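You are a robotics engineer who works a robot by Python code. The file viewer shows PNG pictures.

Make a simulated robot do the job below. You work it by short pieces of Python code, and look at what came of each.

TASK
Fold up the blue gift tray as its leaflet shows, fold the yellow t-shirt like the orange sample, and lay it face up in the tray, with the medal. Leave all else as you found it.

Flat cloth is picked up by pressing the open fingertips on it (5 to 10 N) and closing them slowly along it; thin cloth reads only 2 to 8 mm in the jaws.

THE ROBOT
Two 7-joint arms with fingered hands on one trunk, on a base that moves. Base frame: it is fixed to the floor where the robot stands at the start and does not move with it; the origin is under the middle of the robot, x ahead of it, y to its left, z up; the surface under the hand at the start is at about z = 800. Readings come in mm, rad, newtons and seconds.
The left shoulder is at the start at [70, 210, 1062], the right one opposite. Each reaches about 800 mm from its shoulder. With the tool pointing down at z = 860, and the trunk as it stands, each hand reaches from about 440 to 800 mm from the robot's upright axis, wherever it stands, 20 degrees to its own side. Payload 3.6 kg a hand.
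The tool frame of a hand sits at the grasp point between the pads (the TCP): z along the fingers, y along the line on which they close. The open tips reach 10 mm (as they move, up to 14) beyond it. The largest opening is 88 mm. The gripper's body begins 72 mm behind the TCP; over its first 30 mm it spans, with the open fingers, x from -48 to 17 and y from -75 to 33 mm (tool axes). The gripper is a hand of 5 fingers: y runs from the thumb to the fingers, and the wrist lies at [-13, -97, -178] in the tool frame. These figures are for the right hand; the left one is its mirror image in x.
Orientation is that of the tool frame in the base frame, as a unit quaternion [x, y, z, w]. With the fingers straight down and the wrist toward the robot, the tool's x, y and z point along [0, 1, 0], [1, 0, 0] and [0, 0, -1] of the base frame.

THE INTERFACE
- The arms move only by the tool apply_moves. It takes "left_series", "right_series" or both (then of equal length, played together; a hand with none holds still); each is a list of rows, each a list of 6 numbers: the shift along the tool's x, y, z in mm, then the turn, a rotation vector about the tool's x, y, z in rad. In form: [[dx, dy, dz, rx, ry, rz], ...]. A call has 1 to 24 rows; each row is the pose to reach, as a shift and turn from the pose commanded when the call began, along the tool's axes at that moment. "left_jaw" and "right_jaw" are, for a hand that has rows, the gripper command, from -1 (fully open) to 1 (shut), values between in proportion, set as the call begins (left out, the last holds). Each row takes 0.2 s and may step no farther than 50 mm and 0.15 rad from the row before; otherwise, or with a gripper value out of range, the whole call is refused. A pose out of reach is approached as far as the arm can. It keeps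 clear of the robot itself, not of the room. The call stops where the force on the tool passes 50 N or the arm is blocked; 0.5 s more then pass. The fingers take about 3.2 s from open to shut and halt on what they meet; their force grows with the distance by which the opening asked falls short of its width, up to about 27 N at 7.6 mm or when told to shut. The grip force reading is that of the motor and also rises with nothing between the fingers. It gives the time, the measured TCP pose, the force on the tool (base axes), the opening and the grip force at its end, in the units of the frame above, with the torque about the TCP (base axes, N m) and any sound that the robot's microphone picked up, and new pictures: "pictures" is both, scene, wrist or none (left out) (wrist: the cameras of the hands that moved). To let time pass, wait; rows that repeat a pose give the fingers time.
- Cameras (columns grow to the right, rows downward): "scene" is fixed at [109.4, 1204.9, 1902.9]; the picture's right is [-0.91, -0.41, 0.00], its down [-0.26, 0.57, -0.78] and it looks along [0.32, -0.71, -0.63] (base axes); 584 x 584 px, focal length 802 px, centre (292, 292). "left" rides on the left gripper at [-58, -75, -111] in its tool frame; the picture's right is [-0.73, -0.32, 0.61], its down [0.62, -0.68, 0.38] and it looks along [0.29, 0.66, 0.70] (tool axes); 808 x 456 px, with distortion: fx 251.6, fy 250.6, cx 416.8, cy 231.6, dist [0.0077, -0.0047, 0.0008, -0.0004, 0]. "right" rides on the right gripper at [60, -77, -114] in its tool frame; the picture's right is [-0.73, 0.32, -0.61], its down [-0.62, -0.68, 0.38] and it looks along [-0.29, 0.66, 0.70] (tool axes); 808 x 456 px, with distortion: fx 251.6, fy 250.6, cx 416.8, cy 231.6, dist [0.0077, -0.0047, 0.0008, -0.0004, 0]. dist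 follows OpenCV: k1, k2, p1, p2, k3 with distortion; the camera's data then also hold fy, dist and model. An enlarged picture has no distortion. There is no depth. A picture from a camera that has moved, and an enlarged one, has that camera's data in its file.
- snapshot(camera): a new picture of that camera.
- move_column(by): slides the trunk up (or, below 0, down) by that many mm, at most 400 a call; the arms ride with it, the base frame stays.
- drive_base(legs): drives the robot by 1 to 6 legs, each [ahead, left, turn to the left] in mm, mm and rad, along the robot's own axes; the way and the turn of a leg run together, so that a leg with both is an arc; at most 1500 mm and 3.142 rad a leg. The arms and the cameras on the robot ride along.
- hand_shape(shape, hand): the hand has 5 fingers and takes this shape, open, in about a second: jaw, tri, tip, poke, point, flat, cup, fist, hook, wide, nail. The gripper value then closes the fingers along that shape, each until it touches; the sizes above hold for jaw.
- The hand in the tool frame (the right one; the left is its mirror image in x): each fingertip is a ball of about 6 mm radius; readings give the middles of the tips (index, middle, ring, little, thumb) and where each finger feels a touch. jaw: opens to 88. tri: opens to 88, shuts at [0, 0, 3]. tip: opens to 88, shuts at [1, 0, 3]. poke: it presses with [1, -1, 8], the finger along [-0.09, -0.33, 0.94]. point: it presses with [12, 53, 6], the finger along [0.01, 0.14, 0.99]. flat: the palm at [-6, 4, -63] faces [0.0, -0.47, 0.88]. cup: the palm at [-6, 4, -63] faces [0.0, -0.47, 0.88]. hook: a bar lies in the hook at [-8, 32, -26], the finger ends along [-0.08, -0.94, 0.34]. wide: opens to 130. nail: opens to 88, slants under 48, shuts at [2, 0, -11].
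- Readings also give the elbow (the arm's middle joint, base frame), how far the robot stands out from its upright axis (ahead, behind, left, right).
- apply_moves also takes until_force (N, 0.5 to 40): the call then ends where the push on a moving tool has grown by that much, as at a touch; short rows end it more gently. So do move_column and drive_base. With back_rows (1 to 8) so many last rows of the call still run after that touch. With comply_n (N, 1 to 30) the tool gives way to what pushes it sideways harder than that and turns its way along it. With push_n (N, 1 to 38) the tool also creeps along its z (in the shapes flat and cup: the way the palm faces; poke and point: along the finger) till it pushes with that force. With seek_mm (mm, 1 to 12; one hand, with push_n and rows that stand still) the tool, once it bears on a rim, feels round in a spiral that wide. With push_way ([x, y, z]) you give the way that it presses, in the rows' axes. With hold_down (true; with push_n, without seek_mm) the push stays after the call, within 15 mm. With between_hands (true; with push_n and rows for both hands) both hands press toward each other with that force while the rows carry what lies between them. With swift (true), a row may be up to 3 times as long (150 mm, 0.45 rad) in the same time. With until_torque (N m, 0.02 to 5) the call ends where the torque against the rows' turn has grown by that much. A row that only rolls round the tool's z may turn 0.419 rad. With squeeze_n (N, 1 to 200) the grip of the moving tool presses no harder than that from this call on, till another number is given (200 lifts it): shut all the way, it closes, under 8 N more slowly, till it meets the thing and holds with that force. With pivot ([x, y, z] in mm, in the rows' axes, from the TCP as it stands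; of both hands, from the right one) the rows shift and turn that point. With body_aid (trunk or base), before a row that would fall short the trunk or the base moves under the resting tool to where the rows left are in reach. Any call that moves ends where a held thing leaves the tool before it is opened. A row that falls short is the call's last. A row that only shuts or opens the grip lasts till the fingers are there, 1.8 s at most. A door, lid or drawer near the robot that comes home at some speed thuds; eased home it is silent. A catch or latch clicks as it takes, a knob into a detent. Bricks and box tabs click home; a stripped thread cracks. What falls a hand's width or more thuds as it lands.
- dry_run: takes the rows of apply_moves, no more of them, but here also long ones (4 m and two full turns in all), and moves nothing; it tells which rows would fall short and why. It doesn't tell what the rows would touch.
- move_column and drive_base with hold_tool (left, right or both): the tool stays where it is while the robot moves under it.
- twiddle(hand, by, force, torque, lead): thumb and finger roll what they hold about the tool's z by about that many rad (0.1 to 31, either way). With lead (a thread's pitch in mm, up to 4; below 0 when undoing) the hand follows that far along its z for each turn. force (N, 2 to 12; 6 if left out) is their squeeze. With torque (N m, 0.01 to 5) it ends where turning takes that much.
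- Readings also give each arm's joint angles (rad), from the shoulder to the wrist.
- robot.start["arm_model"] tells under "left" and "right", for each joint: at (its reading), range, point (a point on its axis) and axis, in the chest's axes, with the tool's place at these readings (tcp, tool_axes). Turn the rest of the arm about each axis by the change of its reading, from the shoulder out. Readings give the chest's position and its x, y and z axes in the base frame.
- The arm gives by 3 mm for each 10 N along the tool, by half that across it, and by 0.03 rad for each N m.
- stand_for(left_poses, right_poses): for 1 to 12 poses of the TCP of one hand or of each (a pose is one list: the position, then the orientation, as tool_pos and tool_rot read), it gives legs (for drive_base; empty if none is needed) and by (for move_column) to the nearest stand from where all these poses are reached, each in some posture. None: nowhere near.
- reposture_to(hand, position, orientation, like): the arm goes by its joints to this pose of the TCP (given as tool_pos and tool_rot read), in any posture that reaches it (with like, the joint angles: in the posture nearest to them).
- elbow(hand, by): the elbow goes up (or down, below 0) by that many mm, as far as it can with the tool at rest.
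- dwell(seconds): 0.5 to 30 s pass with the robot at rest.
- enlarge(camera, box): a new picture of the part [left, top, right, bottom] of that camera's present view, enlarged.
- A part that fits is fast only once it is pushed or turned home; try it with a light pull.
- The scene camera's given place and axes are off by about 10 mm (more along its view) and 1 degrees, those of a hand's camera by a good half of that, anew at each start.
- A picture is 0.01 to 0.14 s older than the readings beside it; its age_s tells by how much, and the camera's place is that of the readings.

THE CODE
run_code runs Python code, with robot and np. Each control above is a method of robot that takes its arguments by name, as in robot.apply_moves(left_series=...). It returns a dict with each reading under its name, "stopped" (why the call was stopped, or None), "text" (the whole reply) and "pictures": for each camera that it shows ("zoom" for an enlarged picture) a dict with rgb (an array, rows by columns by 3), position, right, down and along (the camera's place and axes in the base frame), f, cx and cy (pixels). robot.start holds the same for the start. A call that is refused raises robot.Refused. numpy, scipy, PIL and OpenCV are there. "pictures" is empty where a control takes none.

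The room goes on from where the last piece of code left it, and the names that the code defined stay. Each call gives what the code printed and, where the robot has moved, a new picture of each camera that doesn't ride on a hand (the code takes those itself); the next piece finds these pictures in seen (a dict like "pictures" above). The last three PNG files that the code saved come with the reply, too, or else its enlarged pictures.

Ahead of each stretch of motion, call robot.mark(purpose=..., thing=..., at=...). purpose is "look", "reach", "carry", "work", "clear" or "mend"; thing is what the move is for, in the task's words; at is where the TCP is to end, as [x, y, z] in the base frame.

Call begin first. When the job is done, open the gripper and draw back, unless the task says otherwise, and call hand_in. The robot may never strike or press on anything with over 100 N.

Request:
begin()

```text
The code runs in /workdir/runs/start0.
time_s: 0.0
left_tool_pos: [511.1, 248.4, 974.5]
left_tool_rot: [0.707, 0.707, -0.001, -0.001]
left_ft_force: [0.0, 0.0, 0.0]
left_moment: [0.0, 0.0, 0.0]
left_grip_width: 87.7
left_grip_force: 0.0
left_shape: jaw
left_fingertips: [[-5.2, 49.4, 1.9], [8.8, 50.5, 3.3], [23.4, 49.5, 0.1], [35.5, 48.3, -15.6], [-0.5, -50.7, 1.8]]
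left_joint angles: [-0.461, 2.306, 0.487, 2.063, 1.52, -0.792, 1.077]
left_elbow: [189.0, 429.0, 1244.0]
right_tool_pos: [569.9, -127.8, 914.8]
right_tool_rot: [0.708, 0.706, -0.001, -0.001]
right_ft_force: [0.0, 0.0, 0.0]
right_moment: [0.0, 0.0, 0.0]
right_grip_width: 87.7
right_grip_force: 0.0
right_shape: jaw
right_fingertips: [[4.8, 48.3, 1.5], [-9.2, 50.6, 3.6], [-22.8, 49.8, 0.3], [-36.3, 48.2, -15.4], [0.3, -49.5, 1.3]]
right_joint angles: [1.876, 0.695, -1.857, 1.845, -1.988, 1.178, -1.866]
right_elbow: [314.0, -385.0, 1130.0]
trunk travel left (down, up): [-598.0, 342.0]
robot x, y, heading: [-1.6, 0.1, -0.003]
stands out: [630.0, 270.0, 510.0, 460.0]
chest position: [3.0, 0.4, 1061.7]
chest axes: [[1.0, 0.0, -0.0028], [0.0, 1.0, -0.0004], [0.0028, 0.0004, 1.0]]
at 0 s; pictures: scene
```

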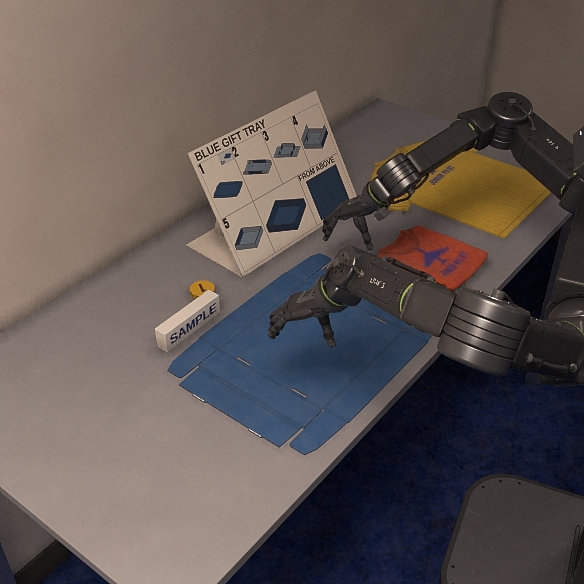

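```python
from PIL import Image
import json
def save(p,name):
    Image.fromarray(np.asarray(p['rgb']).astype(np.uint8)).save(name)
r=robot.enlarge(camera='scene',box=[180,85,370,280]); save(r['pictures']['zoom'],'z1.png')
print(r['text'])
print({k:v for k,v in r['pictures']['zoom'].items() if k!='rgb'}, r['pictures']['zoom']['rgb'].shape)
r=robot.enlarge(camera='scene',box=[150,230,450,470]); save(r['pictures']['zoom'],'z2.png')
r=robot.enlarge(camera='scene',box=[360,120,584,320]); save(r['pictures']['zoom'],'z3.png')
print(robot.start.keys())
print(robot.start['arm_model'])
```

```text
2.99 times; it has an f, cx and cy of its own
{'position': array([ 109.4, 1204.9, 1902.9]), 'right': array([-0.9134, -0.4071,  0.    ]), 'down': array([-0.2561,  0.5747, -0.7773]), 'along': array([ 0.3164, -0.7099, -0.6292]), 'f': 2402.7, 'cx': 342.9, 'cy': 619.9, 'age_s': 0.035} (584, 584, 3)
dict_keys(['stopped', 'text', 'time_s', 'left_tool_pos', 'left_tool_rot', 'left_ft_force', 'left_moment', 'left_grip_width', 'left_grip_force', 'left_shape', 'left_fingertips', 'left_joint angles', 'left_elbow', 'right_tool_pos', 'right_tool_rot', 'right_ft_force', 'right_moment', 'right_grip_width', 'right_grip_force', 'right_shape', 'right_fingertips', 'right_joint angles', 'right_elbow', 'trunk travel left (down, up)', 'robot x, y, heading', 'stands out', 'chest position', 'chest axes', 'pictures', 'arm_model'])
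{'left': {'at': [-0.46147, 2.30541, 0.48712, 2.0635, 1.51931, -0.7929, 1.07687], 'range': [[-1.15192, 2.96706], [-0.40143, 2.56563], [-2.56563, 2.56563], [0.03491, 2.51327], [-2.86234, 2.86234], [-1.41372, 1.41372], [-3.00197, 3.00197]], 'point': [[67.0, 142.0, 0.4], [67.0, 209.9, 0.4], [94.4, 278.2, 55.7], [185.6, 428.4, 182.5], [270.9, 384.6, 163.8], [408.2, 260.4, 93.5], [441.4, 260.4, 49.7]], 'axis': [[0.0, -1.0, -0.0004], [0.8966, 0.0002, -0.4428], [-0.2968, -0.7419, -0.6013], [0.1293, 0.5926, -0.795], [-0.6932, 0.6274, 0.3549], [-0.7015, -0.474, -0.5322], [-0.6044, 0.0, 0.7967]], 'slides': [False, False, False, False, False, False, False], 'tcp': [505.6, 247.8, -84.0], 'tool_axes': [[0.0, 1.0, 0.0], [1.0, 0.0, 0.0033], [0.0033, 0.0, -1.0]]}, 'right': {'at': [1.87675, 0.69534, -1.8572, 1.84499, -1.98863, 1.17792, -1.86523], 'range': [[-1.15192, 2.96706], [-0.40143, 2.56563], [-2.56563, 2.56563], [0.03491, 2.51327], [-2.86234, 2.86234], [-1.41372, 1.41372], [-3.00197, 3.00197]], 'point': [[67.0, -142.7, 0.3], [67.0, -210.7, 0.3], [134.4, -269.6, 21.7], [311.0, -385.8, 69.4], [378.6, -315.7, 62.0], [467.3, -140.9, 33.9], [500.5, -141.0, -10.0]], 'axis': [[0.0, -1.0, -0.0004], [0.3039, 0.0003, -0.9527], [0.7316, -0.6407, 0.2332], [-0.1191, 0.2166, 0.969], [0.4481, 0.8826, -0.1422], [-0.7614, 0.2934, -0.578], [0.6043, -0.0015, -0.7968]], 'slides': [False, False, False, False, False, False, False], 'tcp': [564.8, -128.5, -143.7], 'tool_axes': [[0.0036, 1.0, 0.0009], [1.0, -0.0036, 0.0031], [0.0031, 0.0009, -1.0]]}}
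at 0 s; pictures: z1.png, z2.png, z3.png
```

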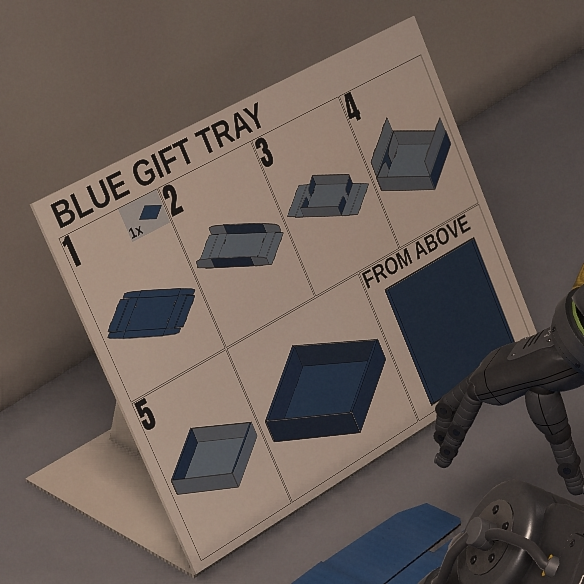

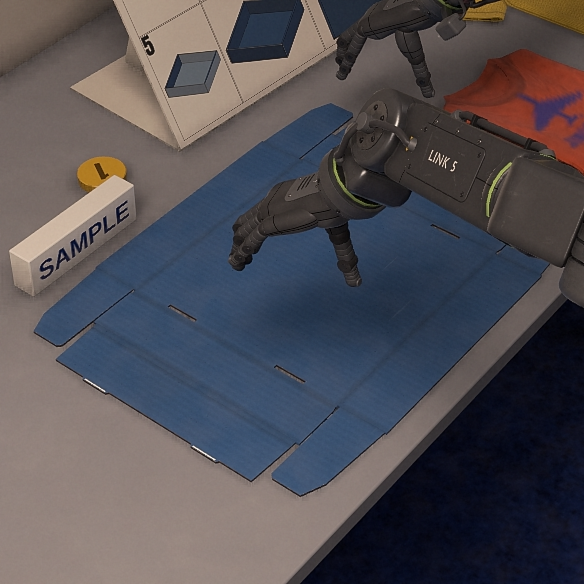

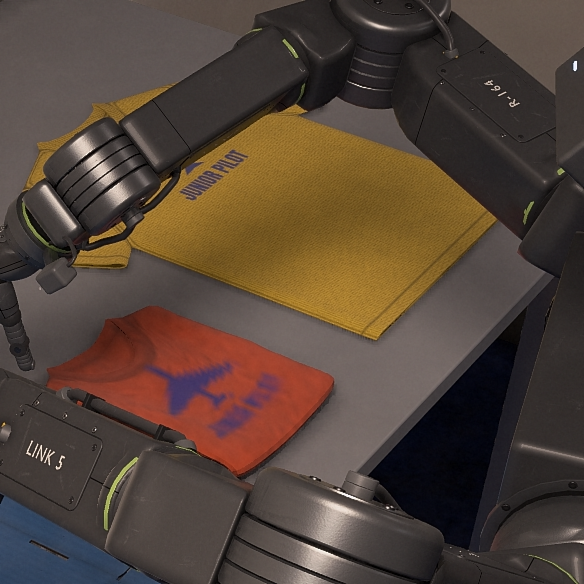

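```python
ims=[]
for b in ([205,140,275,210],[255,110,335,190],[222,190,312,280]):
    r=robot.enlarge(camera='scene',box=b); ims.append(r['pictures']['zoom']['rgb'])
Image.fromarray(np.hstack(ims).astype(np.uint8)).save('a.png')
L=robot.snapshot(camera='left'); R=robot.snapshot(camera='right')
save(L['pictures']['left'],'l.png'); save(R['pictures']['right'],'r.png')
print({k:v for k,v in L['pictures']['left'].items() if k!='rgb'})
```

```text
{'position': array([ 437. ,  190.1, 1086.1]), 'right': array([-0.3226, -0.7267, -0.6064]), 'down': array([-0.6824,  0.6226, -0.383 ]), 'along': array([ 0.6559,  0.2903, -0.6968]), 'f': 251.6, 'cx': 416.8, 'cy': 231.6, 'fy': 250.6, 'dist': array([ 0.0077, -0.0047,  0.0008, -0.0004,  0.    ]), 'model': 'radial', 'age_s': 0.043}
at 0 s; pictures: a.png, l.png, r.png
```

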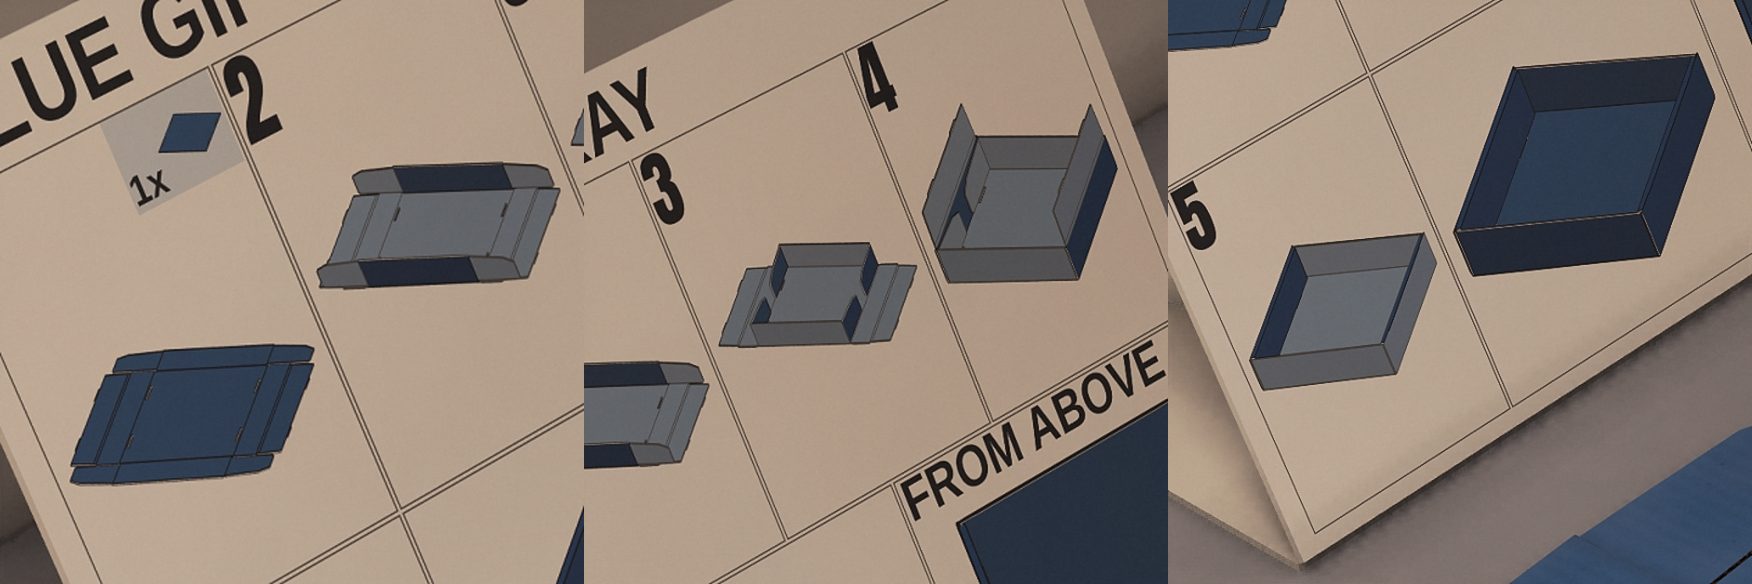

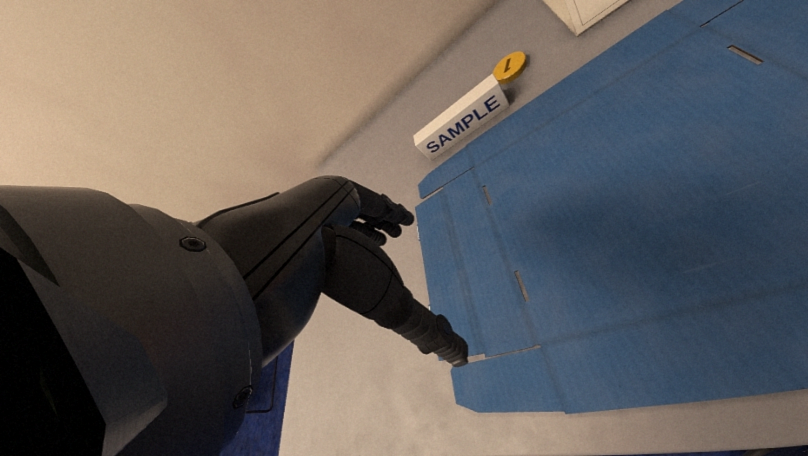

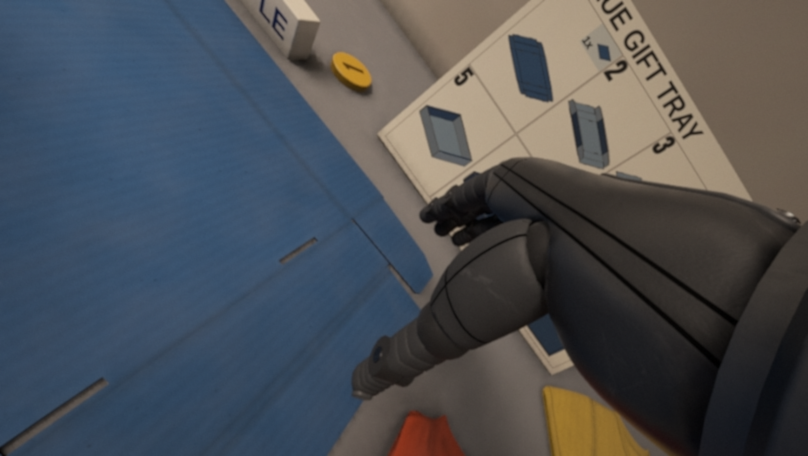

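```python
import cv2
from scipy.spatial.transform import Rotation as Rot
def proj(p,P):
    P=np.asarray(P,float); d=P-np.asarray(p['position'])
    x=d@np.asarray(p['right']); y=d@np.asarray(p['down']); z=d@np.asarray(p['along'])
    z=np.where(z<1e-3,1e-3,z)
    a=x/z;b=y/z
    if 'dist' in p and p['dist'] is not None:
        k1,k2,p1,p2,k3=p['dist']; r2=np.minimum(a*a+b*b,6)
        rad=1+k1*r2+k2*r2*r2+k3*r2**3
        a,b=a*rad+2*p1*a*b+p2*(r2+2*a*a), b*rad+p1*(r2+2*b*b)+2*p2*a*b
    return np.stack([p['f']*a+p['cx'],p.get('fy',p['f'])*b+p['cy']],-1)
def ray(p,u,v):
    fy=p.get('fy',p['f'])
    if 'dist' in p and p['dist'] is not None:
        K=np.array([[p['f'],0,p['cx']],[0,fy,p['cy']],[0,0,1.]])
        a,b=cv2.undistortPoints(np.array([[[u,v]]],float),K,np.asarray(p['dist'],float))[0,0]
    else: a,b=(u-p['cx'])/p['f'],(v-p['cy'])/fy
    d=a*np.asarray(p['right'])+b*np.asarray(p['down'])+np.asarray(p['along'])
    return np.asarray(p['position'],float),d/np.linalg.norm(d)
def onz(p,u,v,z=800):
    o,d=ray(p,u,v); return o+d*(z-o[2])/d[2]
def tri(obs):
    A=np.zeros((3,3));b=np.zeros(3);rs=[]
    for p,u,v in obs:
        o,d=ray(p,u,v);M=np.eye(3)-np.outer(d,d);A+=M;b+=M@o;rs.append((o,M))
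    X=np.linalg.solve(A,b)
    return X,[float(np.linalg.norm(M@(X-o))) for o,M in rs]
def ortho(p,x0,x1,y0,y1,z=800,s=1.0,grid=50):
    # picture: up = +x, left = +y
    xs=np.arange(x1,x0,-1/s); ys=np.arange(y1,y0,-1/s)
    X,Y=np.meshgrid(xs,ys,indexing='ij')
    uv=proj(p,np.stack([X,Y,np.full_like(X,z)],-1)).astype(np.float32)
    im=cv2.remap(np.asarray(p['rgb']).astype(np.uint8),uv[...,0],uv[...,1],cv2.INTER_CUBIC)
    im=np.ascontiguousarray(im)
    if grid:
        ov=im.copy()
        for x in range(int(np.ceil(x0/grid))*grid,int(x1)+1,grid):
            r=int(round((x1-x)*s)); cv2.line(ov,(0,r),(im.shape[1],r),(255,255,255),1)
        for y in range(int(np.ceil(y0/grid))*grid,int(y1)+1,grid):
            c=int(round((y1-y)*s)); cv2.line(ov,(c,0),(c,im.shape[0]),(255,255,255),1)
        im=cv2.addWeighted(ov,0.22,im,0.78,0)
        for x in range(int(np.ceil(x0/grid))*grid,int(x1)+1,grid):
            r=int(round((x1-x)*s)); cv2.putText(im,str(x),(2,r-2),0,0.4,(0,255,0),1)
        for y in range(int(np.ceil(y0/grid))*grid,int(y1)+1,grid):
            c=int(round((y1-y)*s)); cv2.putText(im,str(y),(c+2,12),0,0.4,(0,255,0),1)
    return im
def sv(im,n): Image.fromarray(np.asarray(im).astype(np.uint8)).save(n)
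def bright(im,g=0.7): return (255*(np.asarray(im)/255.)**g).astype(np.uint8)
S0=robot.snapshot(camera='scene')['pictures']['scene']
L0=L['pictures']['left'];R0=R['pictures']['right']
sv(bright(ortho(S0,250,1050,-900,700,s=0.9,grid=100)),'a.png')
sv(bright(ortho(L0,300,850,-150,550,s=1.6)),'l.png')
sv(bright(ortho(R0,300,850,-350,350,s=1.6)),'r.png')
print(tri([(S0,202,287),(L0,509,66),(R0,352,70)]))
print(tri([(L0,745,54),(R0,298,250)]))
```

```text
(array([844.17820661,  35.03972356, 814.15623217]), [3.64785217867146, 4.1921150205248425, 4.2009398399002675])
(array([598.26129675, -65.29427071, 804.88589866]), [4.060871169403352, 4.0608711694032325])
at 0 s; pictures: a.png, l.png, r.png
```

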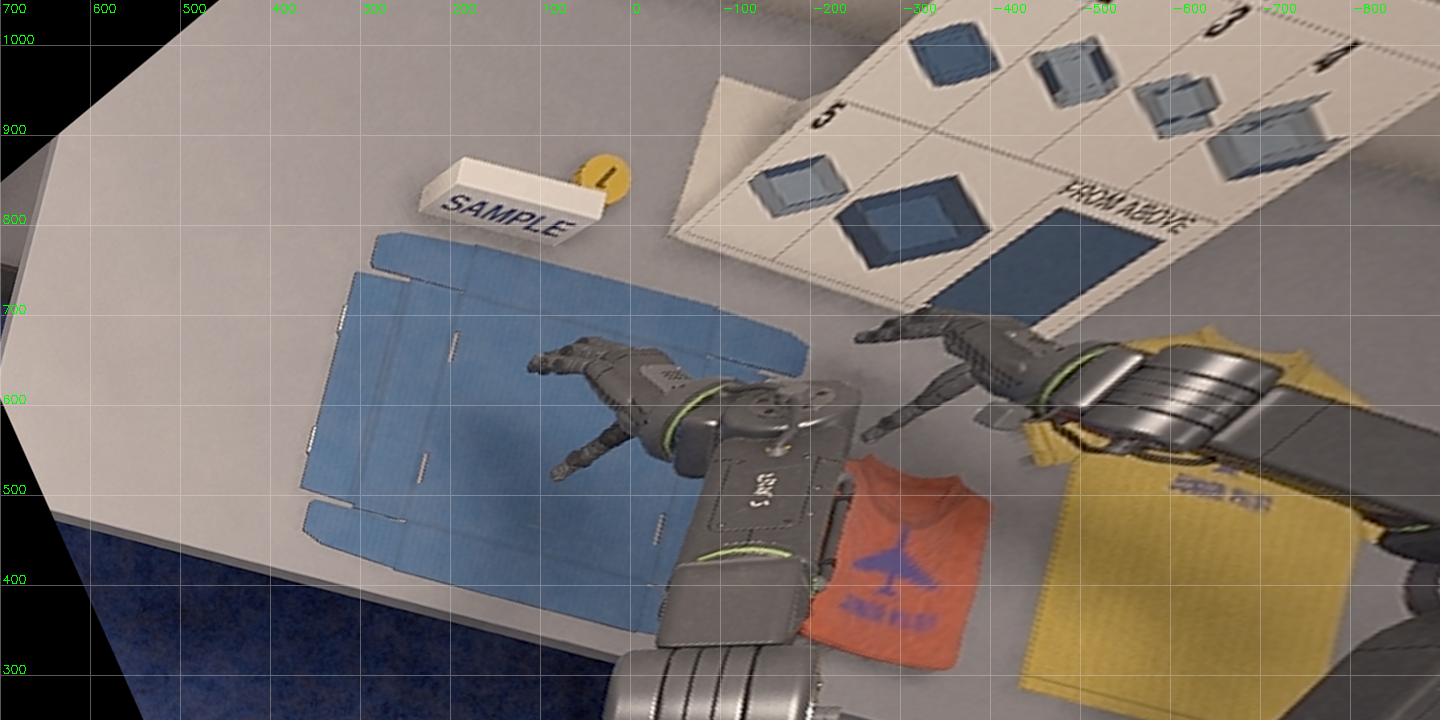

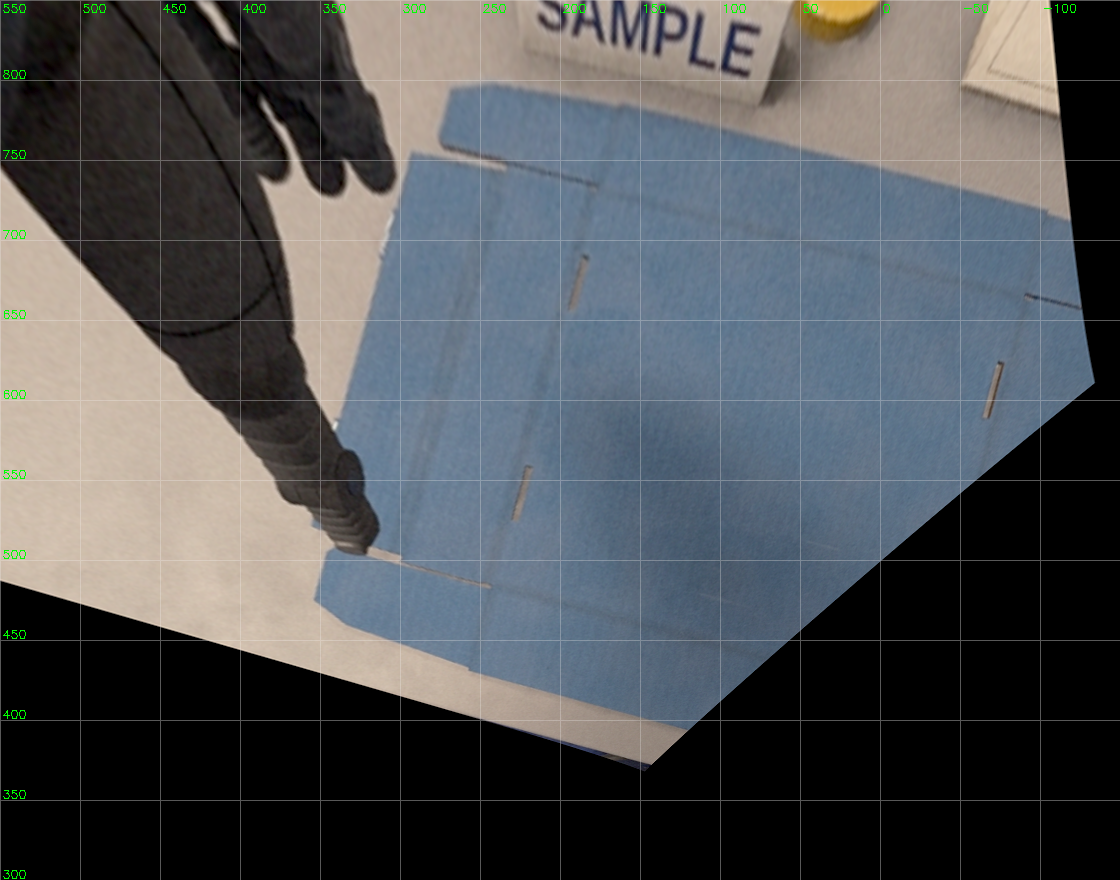

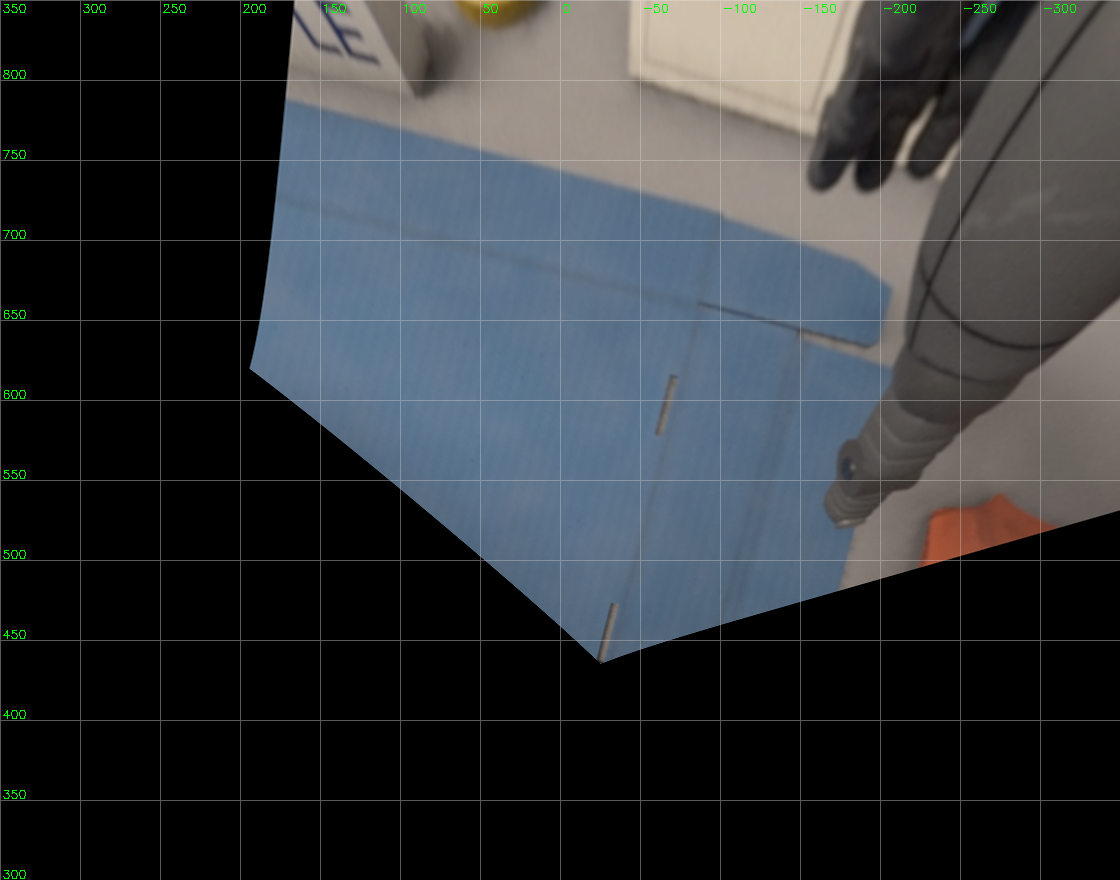

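```python
def zoom(cam,box):
    return robot.enlarge(camera=cam,box=box)['pictures']['zoom']
Z=[zoom('scene',b) for b in ([160,330,240,410],[250,390,330,470],[280,240,350,310])]
sv(bright(np.hstack([z['rgb'] for z in Z])),'a.png')
Z2=[zoom('left',b) for b in ([400,30,560,230],[420,300,620,440])]
print([z['rgb'].shape for z in Z2])
sv(Z2[0]['rgb'],'b.png'); sv(Z2[1]['rgb'],'c.png')
```

```text
[(455, 808, 3), (455, 808, 3)]
at 0 s; pictures: a.png, b.png, c.png
```

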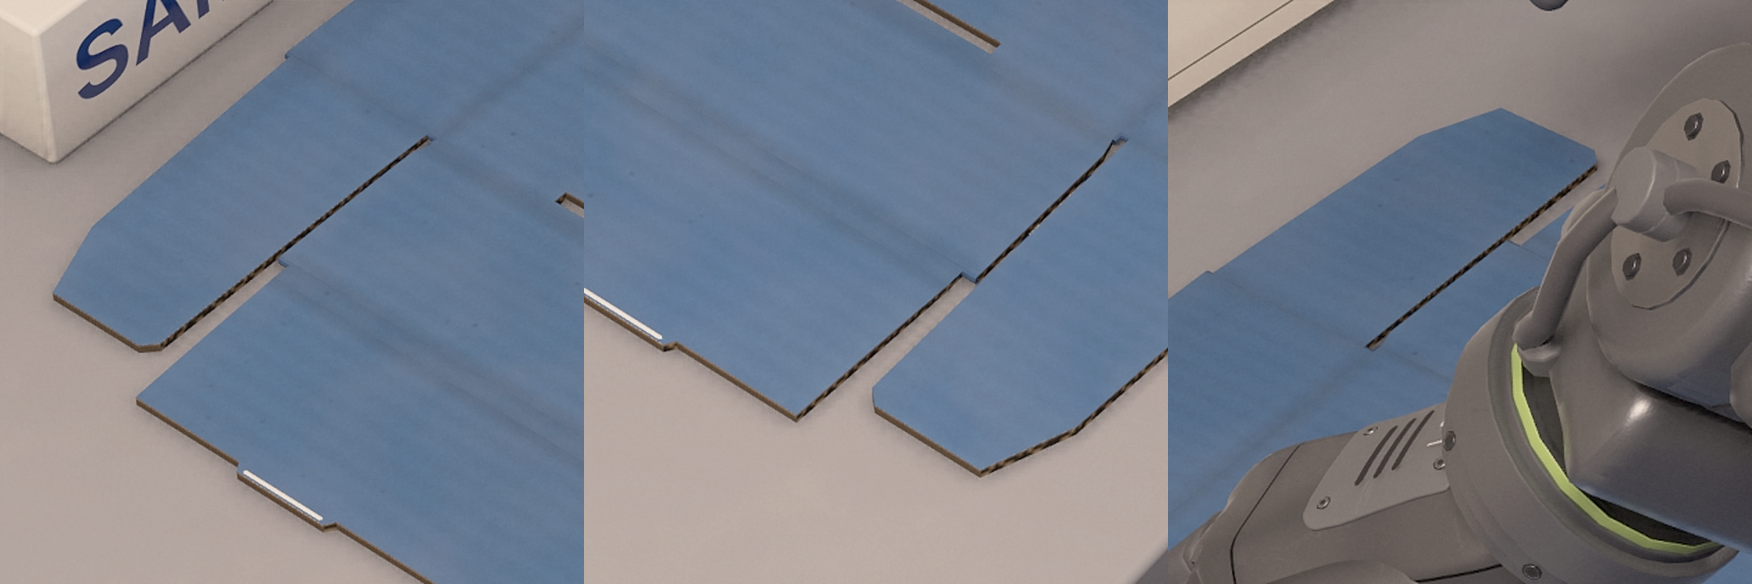

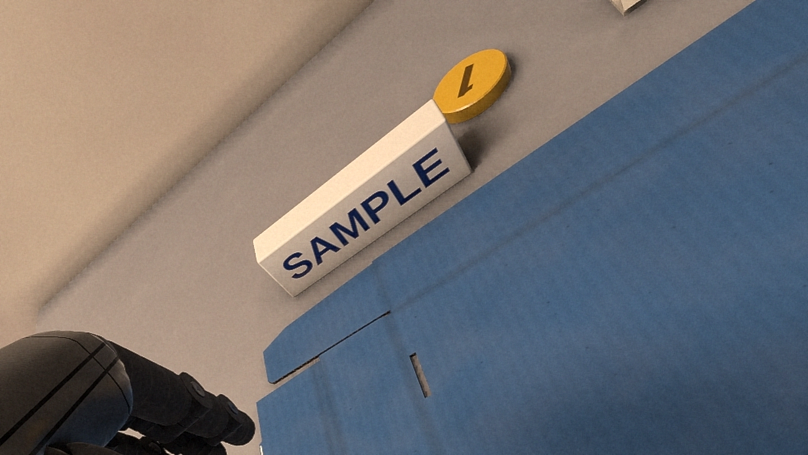

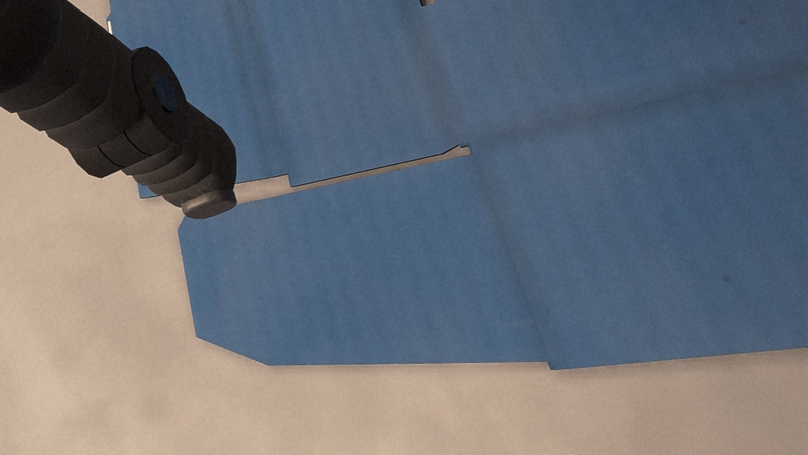

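```python
class Fr:
    def __init__(s,x,y,a):
        s.o=np.array([x,y,0.]);s.a=a;c,n=np.cos(a),np.sin(a);s.R=np.array([[c,-n,0],[n,c,0],[0,0,1.]])
    def w(s,P): return np.asarray(P,float)@s.R.T+s.o
    def l(s,P): return (np.asarray(P,float)-s.o)@s.R
W=Fr(0,0,0)
B=Fr(573,75,np.radians(-14.5))
def gridon(im,x0,x1,y0,y1,s,grid,alpha=0.2):
    im=np.ascontiguousarray(im);ov=im.copy()
    gx=range(int(np.ceil(x0/grid))*grid,int(x1)+1,grid);gy=range(int(np.ceil(y0/grid))*grid,int(y1)+1,grid)
    for x in gx:
        r=int(round((x1-x)*s)); cv2.line(ov,(0,r),(im.shape[1],r),(255,255,255),1)
    for y in gy:
        c=int(round((y1-y)*s)); cv2.line(ov,(c,0),(c,im.shape[0]),(255,255,255),1)
    im=cv2.addWeighted(ov,alpha,im,1-alpha,0)
    for x in gx: cv2.putText(im,str(x),(2,int(round((x1-x)*s))-2),0,0.4,(0,255,0),1)
    for y in gy: cv2.putText(im,str(y),(int(round((y1-y)*s))+2,12),0,0.4,(0,255,0),1)
    return im
CAL={}
def fix(p,cam):
    # apply a correction (rotation vector and shift, in camera axes)
    if cam not in CAL: return p
    c=CAL[cam];M=np.array([p['right'],p['down'],p['along']],float).T
    q=dict(p);M2=M@Rot.from_rotvec(c[:3]).as_matrix()
    q['position']=np.asarray(p['position'])+M@c[3:];q['right'],q['down'],q['along']=M2.T
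    return q
def snap(cam): return fix(robot.snapshot(camera=cam)['pictures'][cam],cam)
def zoom(cam,box): return fix(robot.enlarge(camera=cam,box=[int(b) for b in box])['pictures']['zoom'],cam)
def hiortho(cam,F,x0,x1,y0,y1,z=803,s=2.5,grid=50,tile=160,g=0.7):
    p=snap(cam);H,Wd=p['rgb'].shape[:2]
    xs=x1-np.arange(int((x1-x0)*s))/s; ys=y1-np.arange(int((y1-y0)*s))/s
    X,Y=np.meshgrid(xs,ys,indexing='ij');P=F.w(np.stack([X,Y,np.full_like(X,z)],-1))
    uv=proj(p,P).astype(np.float32)
    im=cv2.remap(np.asarray(p['rgb']).astype(np.uint8),uv[...,0],uv[...,1],cv2.INTER_CUBIC)
    n=int(tile*s)
    for i in range(0,X.shape[0],n):
        for j in range(0,X.shape[1],n):
            u=uv[i:i+n,j:j+n].reshape(-1,2);ok=(u[:,0]>=0)&(u[:,0]<Wd)&(u[:,1]>=0)&(u[:,1]<H)
            if ok.sum()<50: continue
            lo=np.maximum(u[ok].min(0)-4,0);hi=np.minimum(u[ok].max(0)+4,[Wd,H])
            try: q=zoom(cam,[lo[0],lo[1],hi[0],hi[1]])
            except Exception as e: print(e);continue
            w=proj(q,P[i:i+n,j:j+n]).astype(np.float32)
            t=cv2.remap(np.asarray(q['rgb']).astype(np.uint8),w[...,0],w[...,1],cv2.INTER_LINEAR)
            m=(w[...,0]>=0)&(w[...,0]<q['rgb'].shape[1]-1)&(w[...,1]>=0)&(w[...,1]<q['rgb'].shape[0]-1)
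            im[i:i+n,j:j+n][m]=t[m]
    im=bright(im,g)
    return gridon(im,x0,x1,y0,y1,s,grid) if grid else im
OS=hiortho('scene',B,-240,240,-300,300,grid=0);OL=hiortho('left',B,-240,240,-300,300,grid=0);OR=hiortho('right',B,-240,240,-300,300,grid=0)
for n,o in (('a',OS),('b',OL),('c',OR)): sv(gridon(o,-240,240,-300,300,2.5,50),n+'.png')
print(robot.snapshot(camera='scene')['text'])
```

```text
taken
at 0 s; pictures: a.png, b.png, c.png
```

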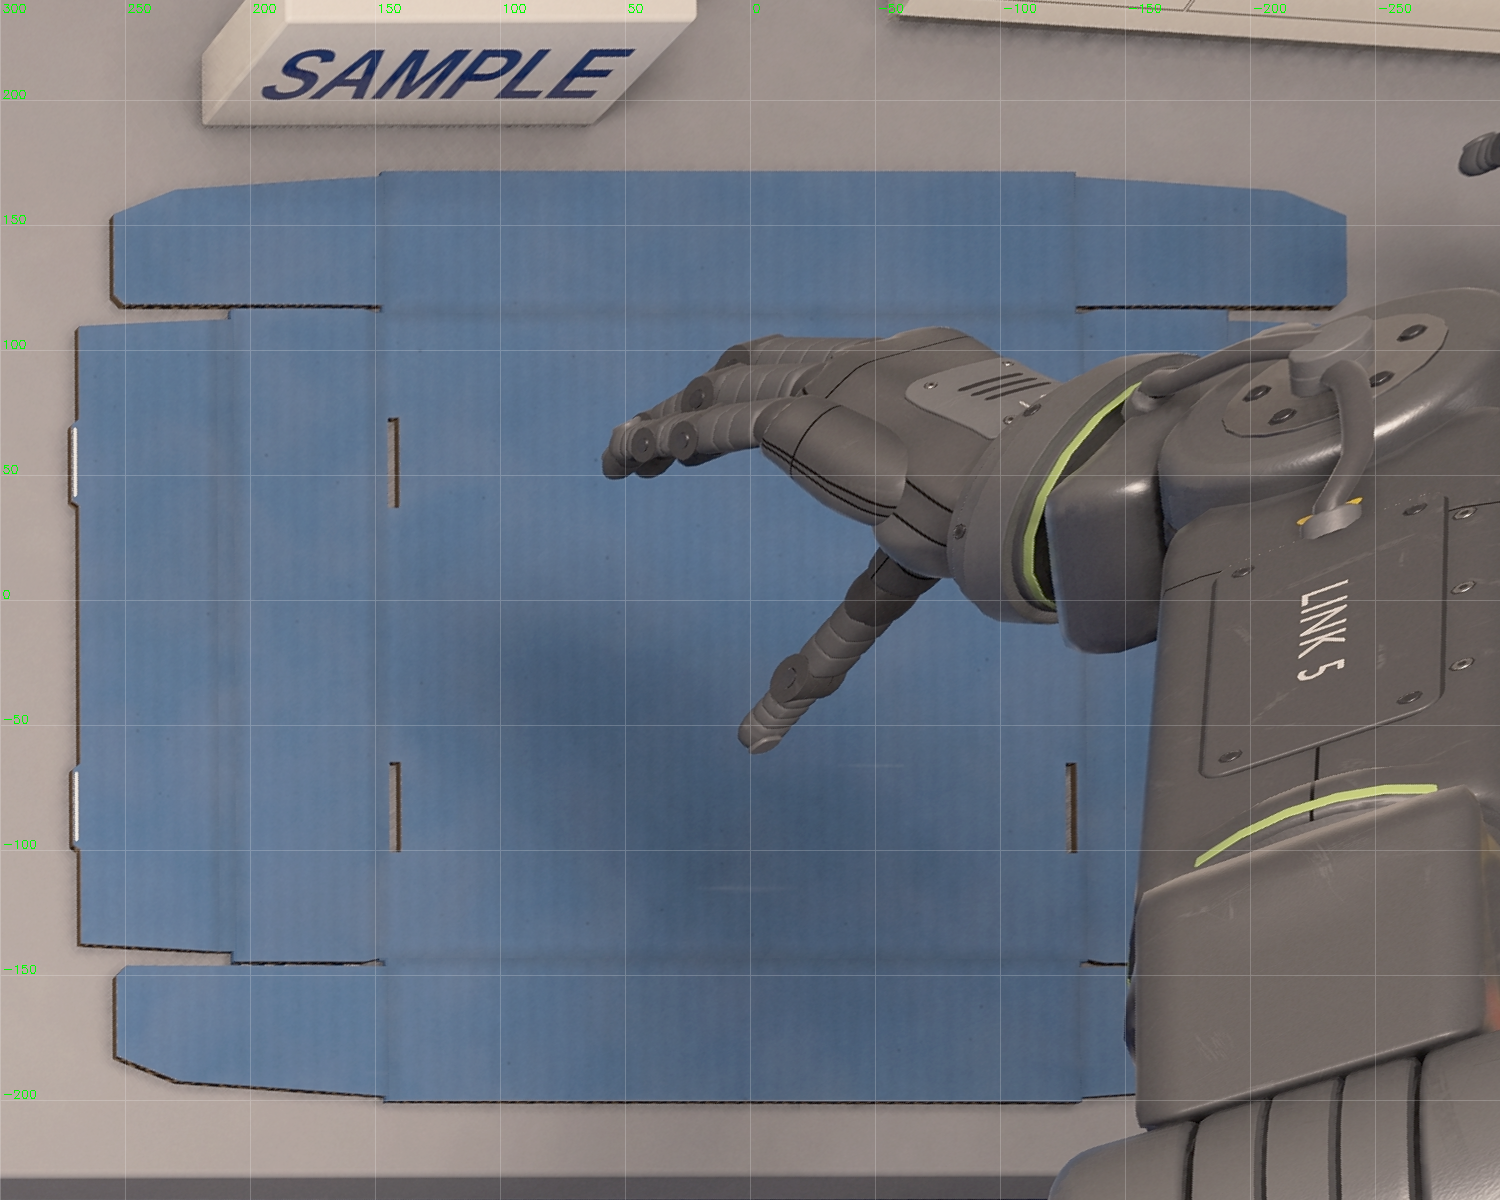

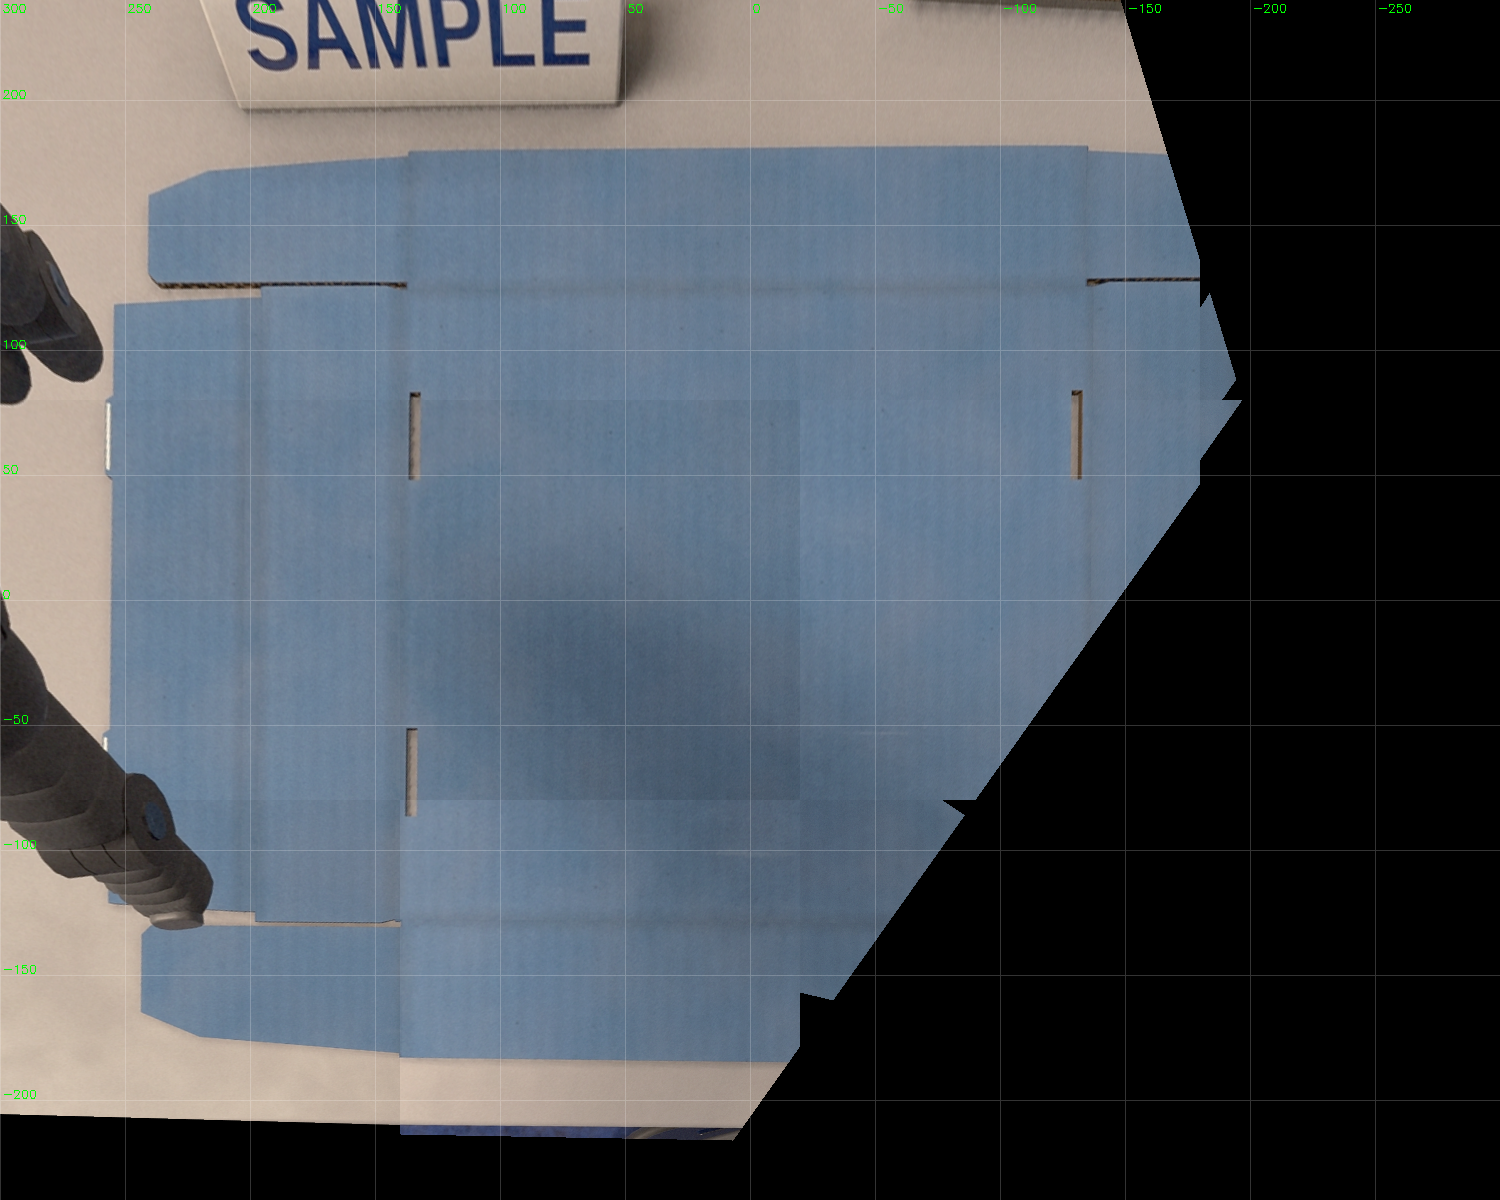

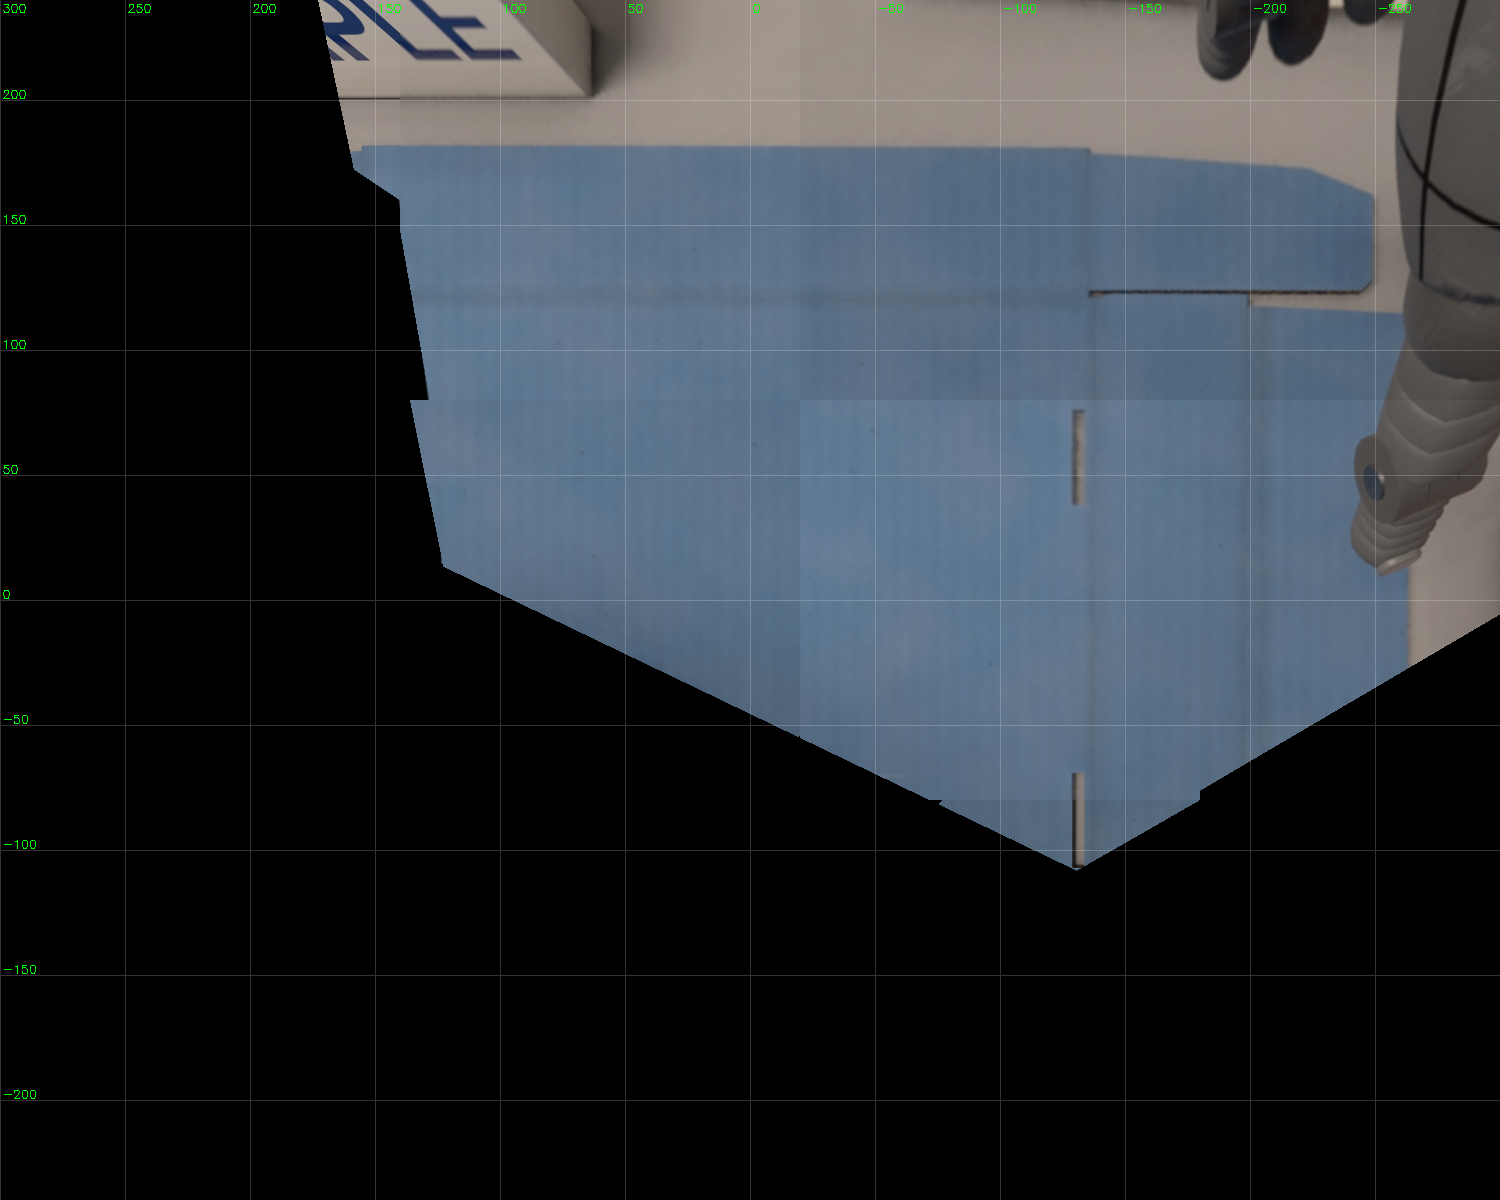

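```python
ST=robot.start
def pose(h,r=None):
    r=r or ST
    return np.array(r[h+'_tool_pos'],float),Rot.from_quat(r[h+'_tool_rot'])
def tips(h,r=None):
    r=r or ST
    p,R=pose(h,r); return p+R.apply(np.array(r[h+'_fingertips'],float))
def mark_on(q,P,rad=6,col=(0,255,0),im=None):
    im=np.ascontiguousarray(bright(q['rgb'],0.55)) if im is None else im
    for X in np.atleast_2d(P):
        u=proj(q,X);d=(X-q['position'])@q['along']
        cv2.circle(im,(int(round(u[0])),int(round(u[1]))),max(1,int(round(rad*q['f']/d))),col,1)
    return im
def zoom_at(cam,P,pad=15):
    p=snap(cam);u=proj(p,np.atleast_2d(P));H,Wd=p['rgb'].shape[:2]
    lo=np.clip(u.min(0)-pad,0,[Wd-20,H-20]);hi=np.clip(u.max(0)+pad,20,[Wd,H])
    return zoom(cam,[lo[0],lo[1],hi[0],hi[1]])
ZZ={}
ims=[]
for h in ('left','right'):
    q=zoom_at('scene',tips(h));ZZ['s'+h]=q;ims.append(mark_on(q,tips(h)));print(proj(q,tips(h)).round(1))
sv(np.hstack(ims),'a.png')
for h in ('left','right'):
    q=zoom_at(h,tips(h),25);ZZ[h]=q;sv(mark_on(q,tips(h)),h+'.png');print(proj(q,tips(h)).round(1))
```

```text
[[160.8 239.9]
 [136.  273.3]
 [116.7 298. ]
 [100.7 283.1]
 [490.3 348.8]]
[[122.1 322.3]
 [133.6 299.7]
 [155.6 264.3]
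 [181.3 192.1]
 [471.  398.7]]
[[405.3  57.1]
 [376.5  84. ]
 [339.6 110.1]
 [277.7 118.8]
 [531.8 400.3]]
[[401.1  60.3]
 [430.   86.1]
 [465.9 110.3]
 [531.8 122.9]
 [278.3 398.5]]
at 0 s; pictures: a.png, left.png, right.png
```

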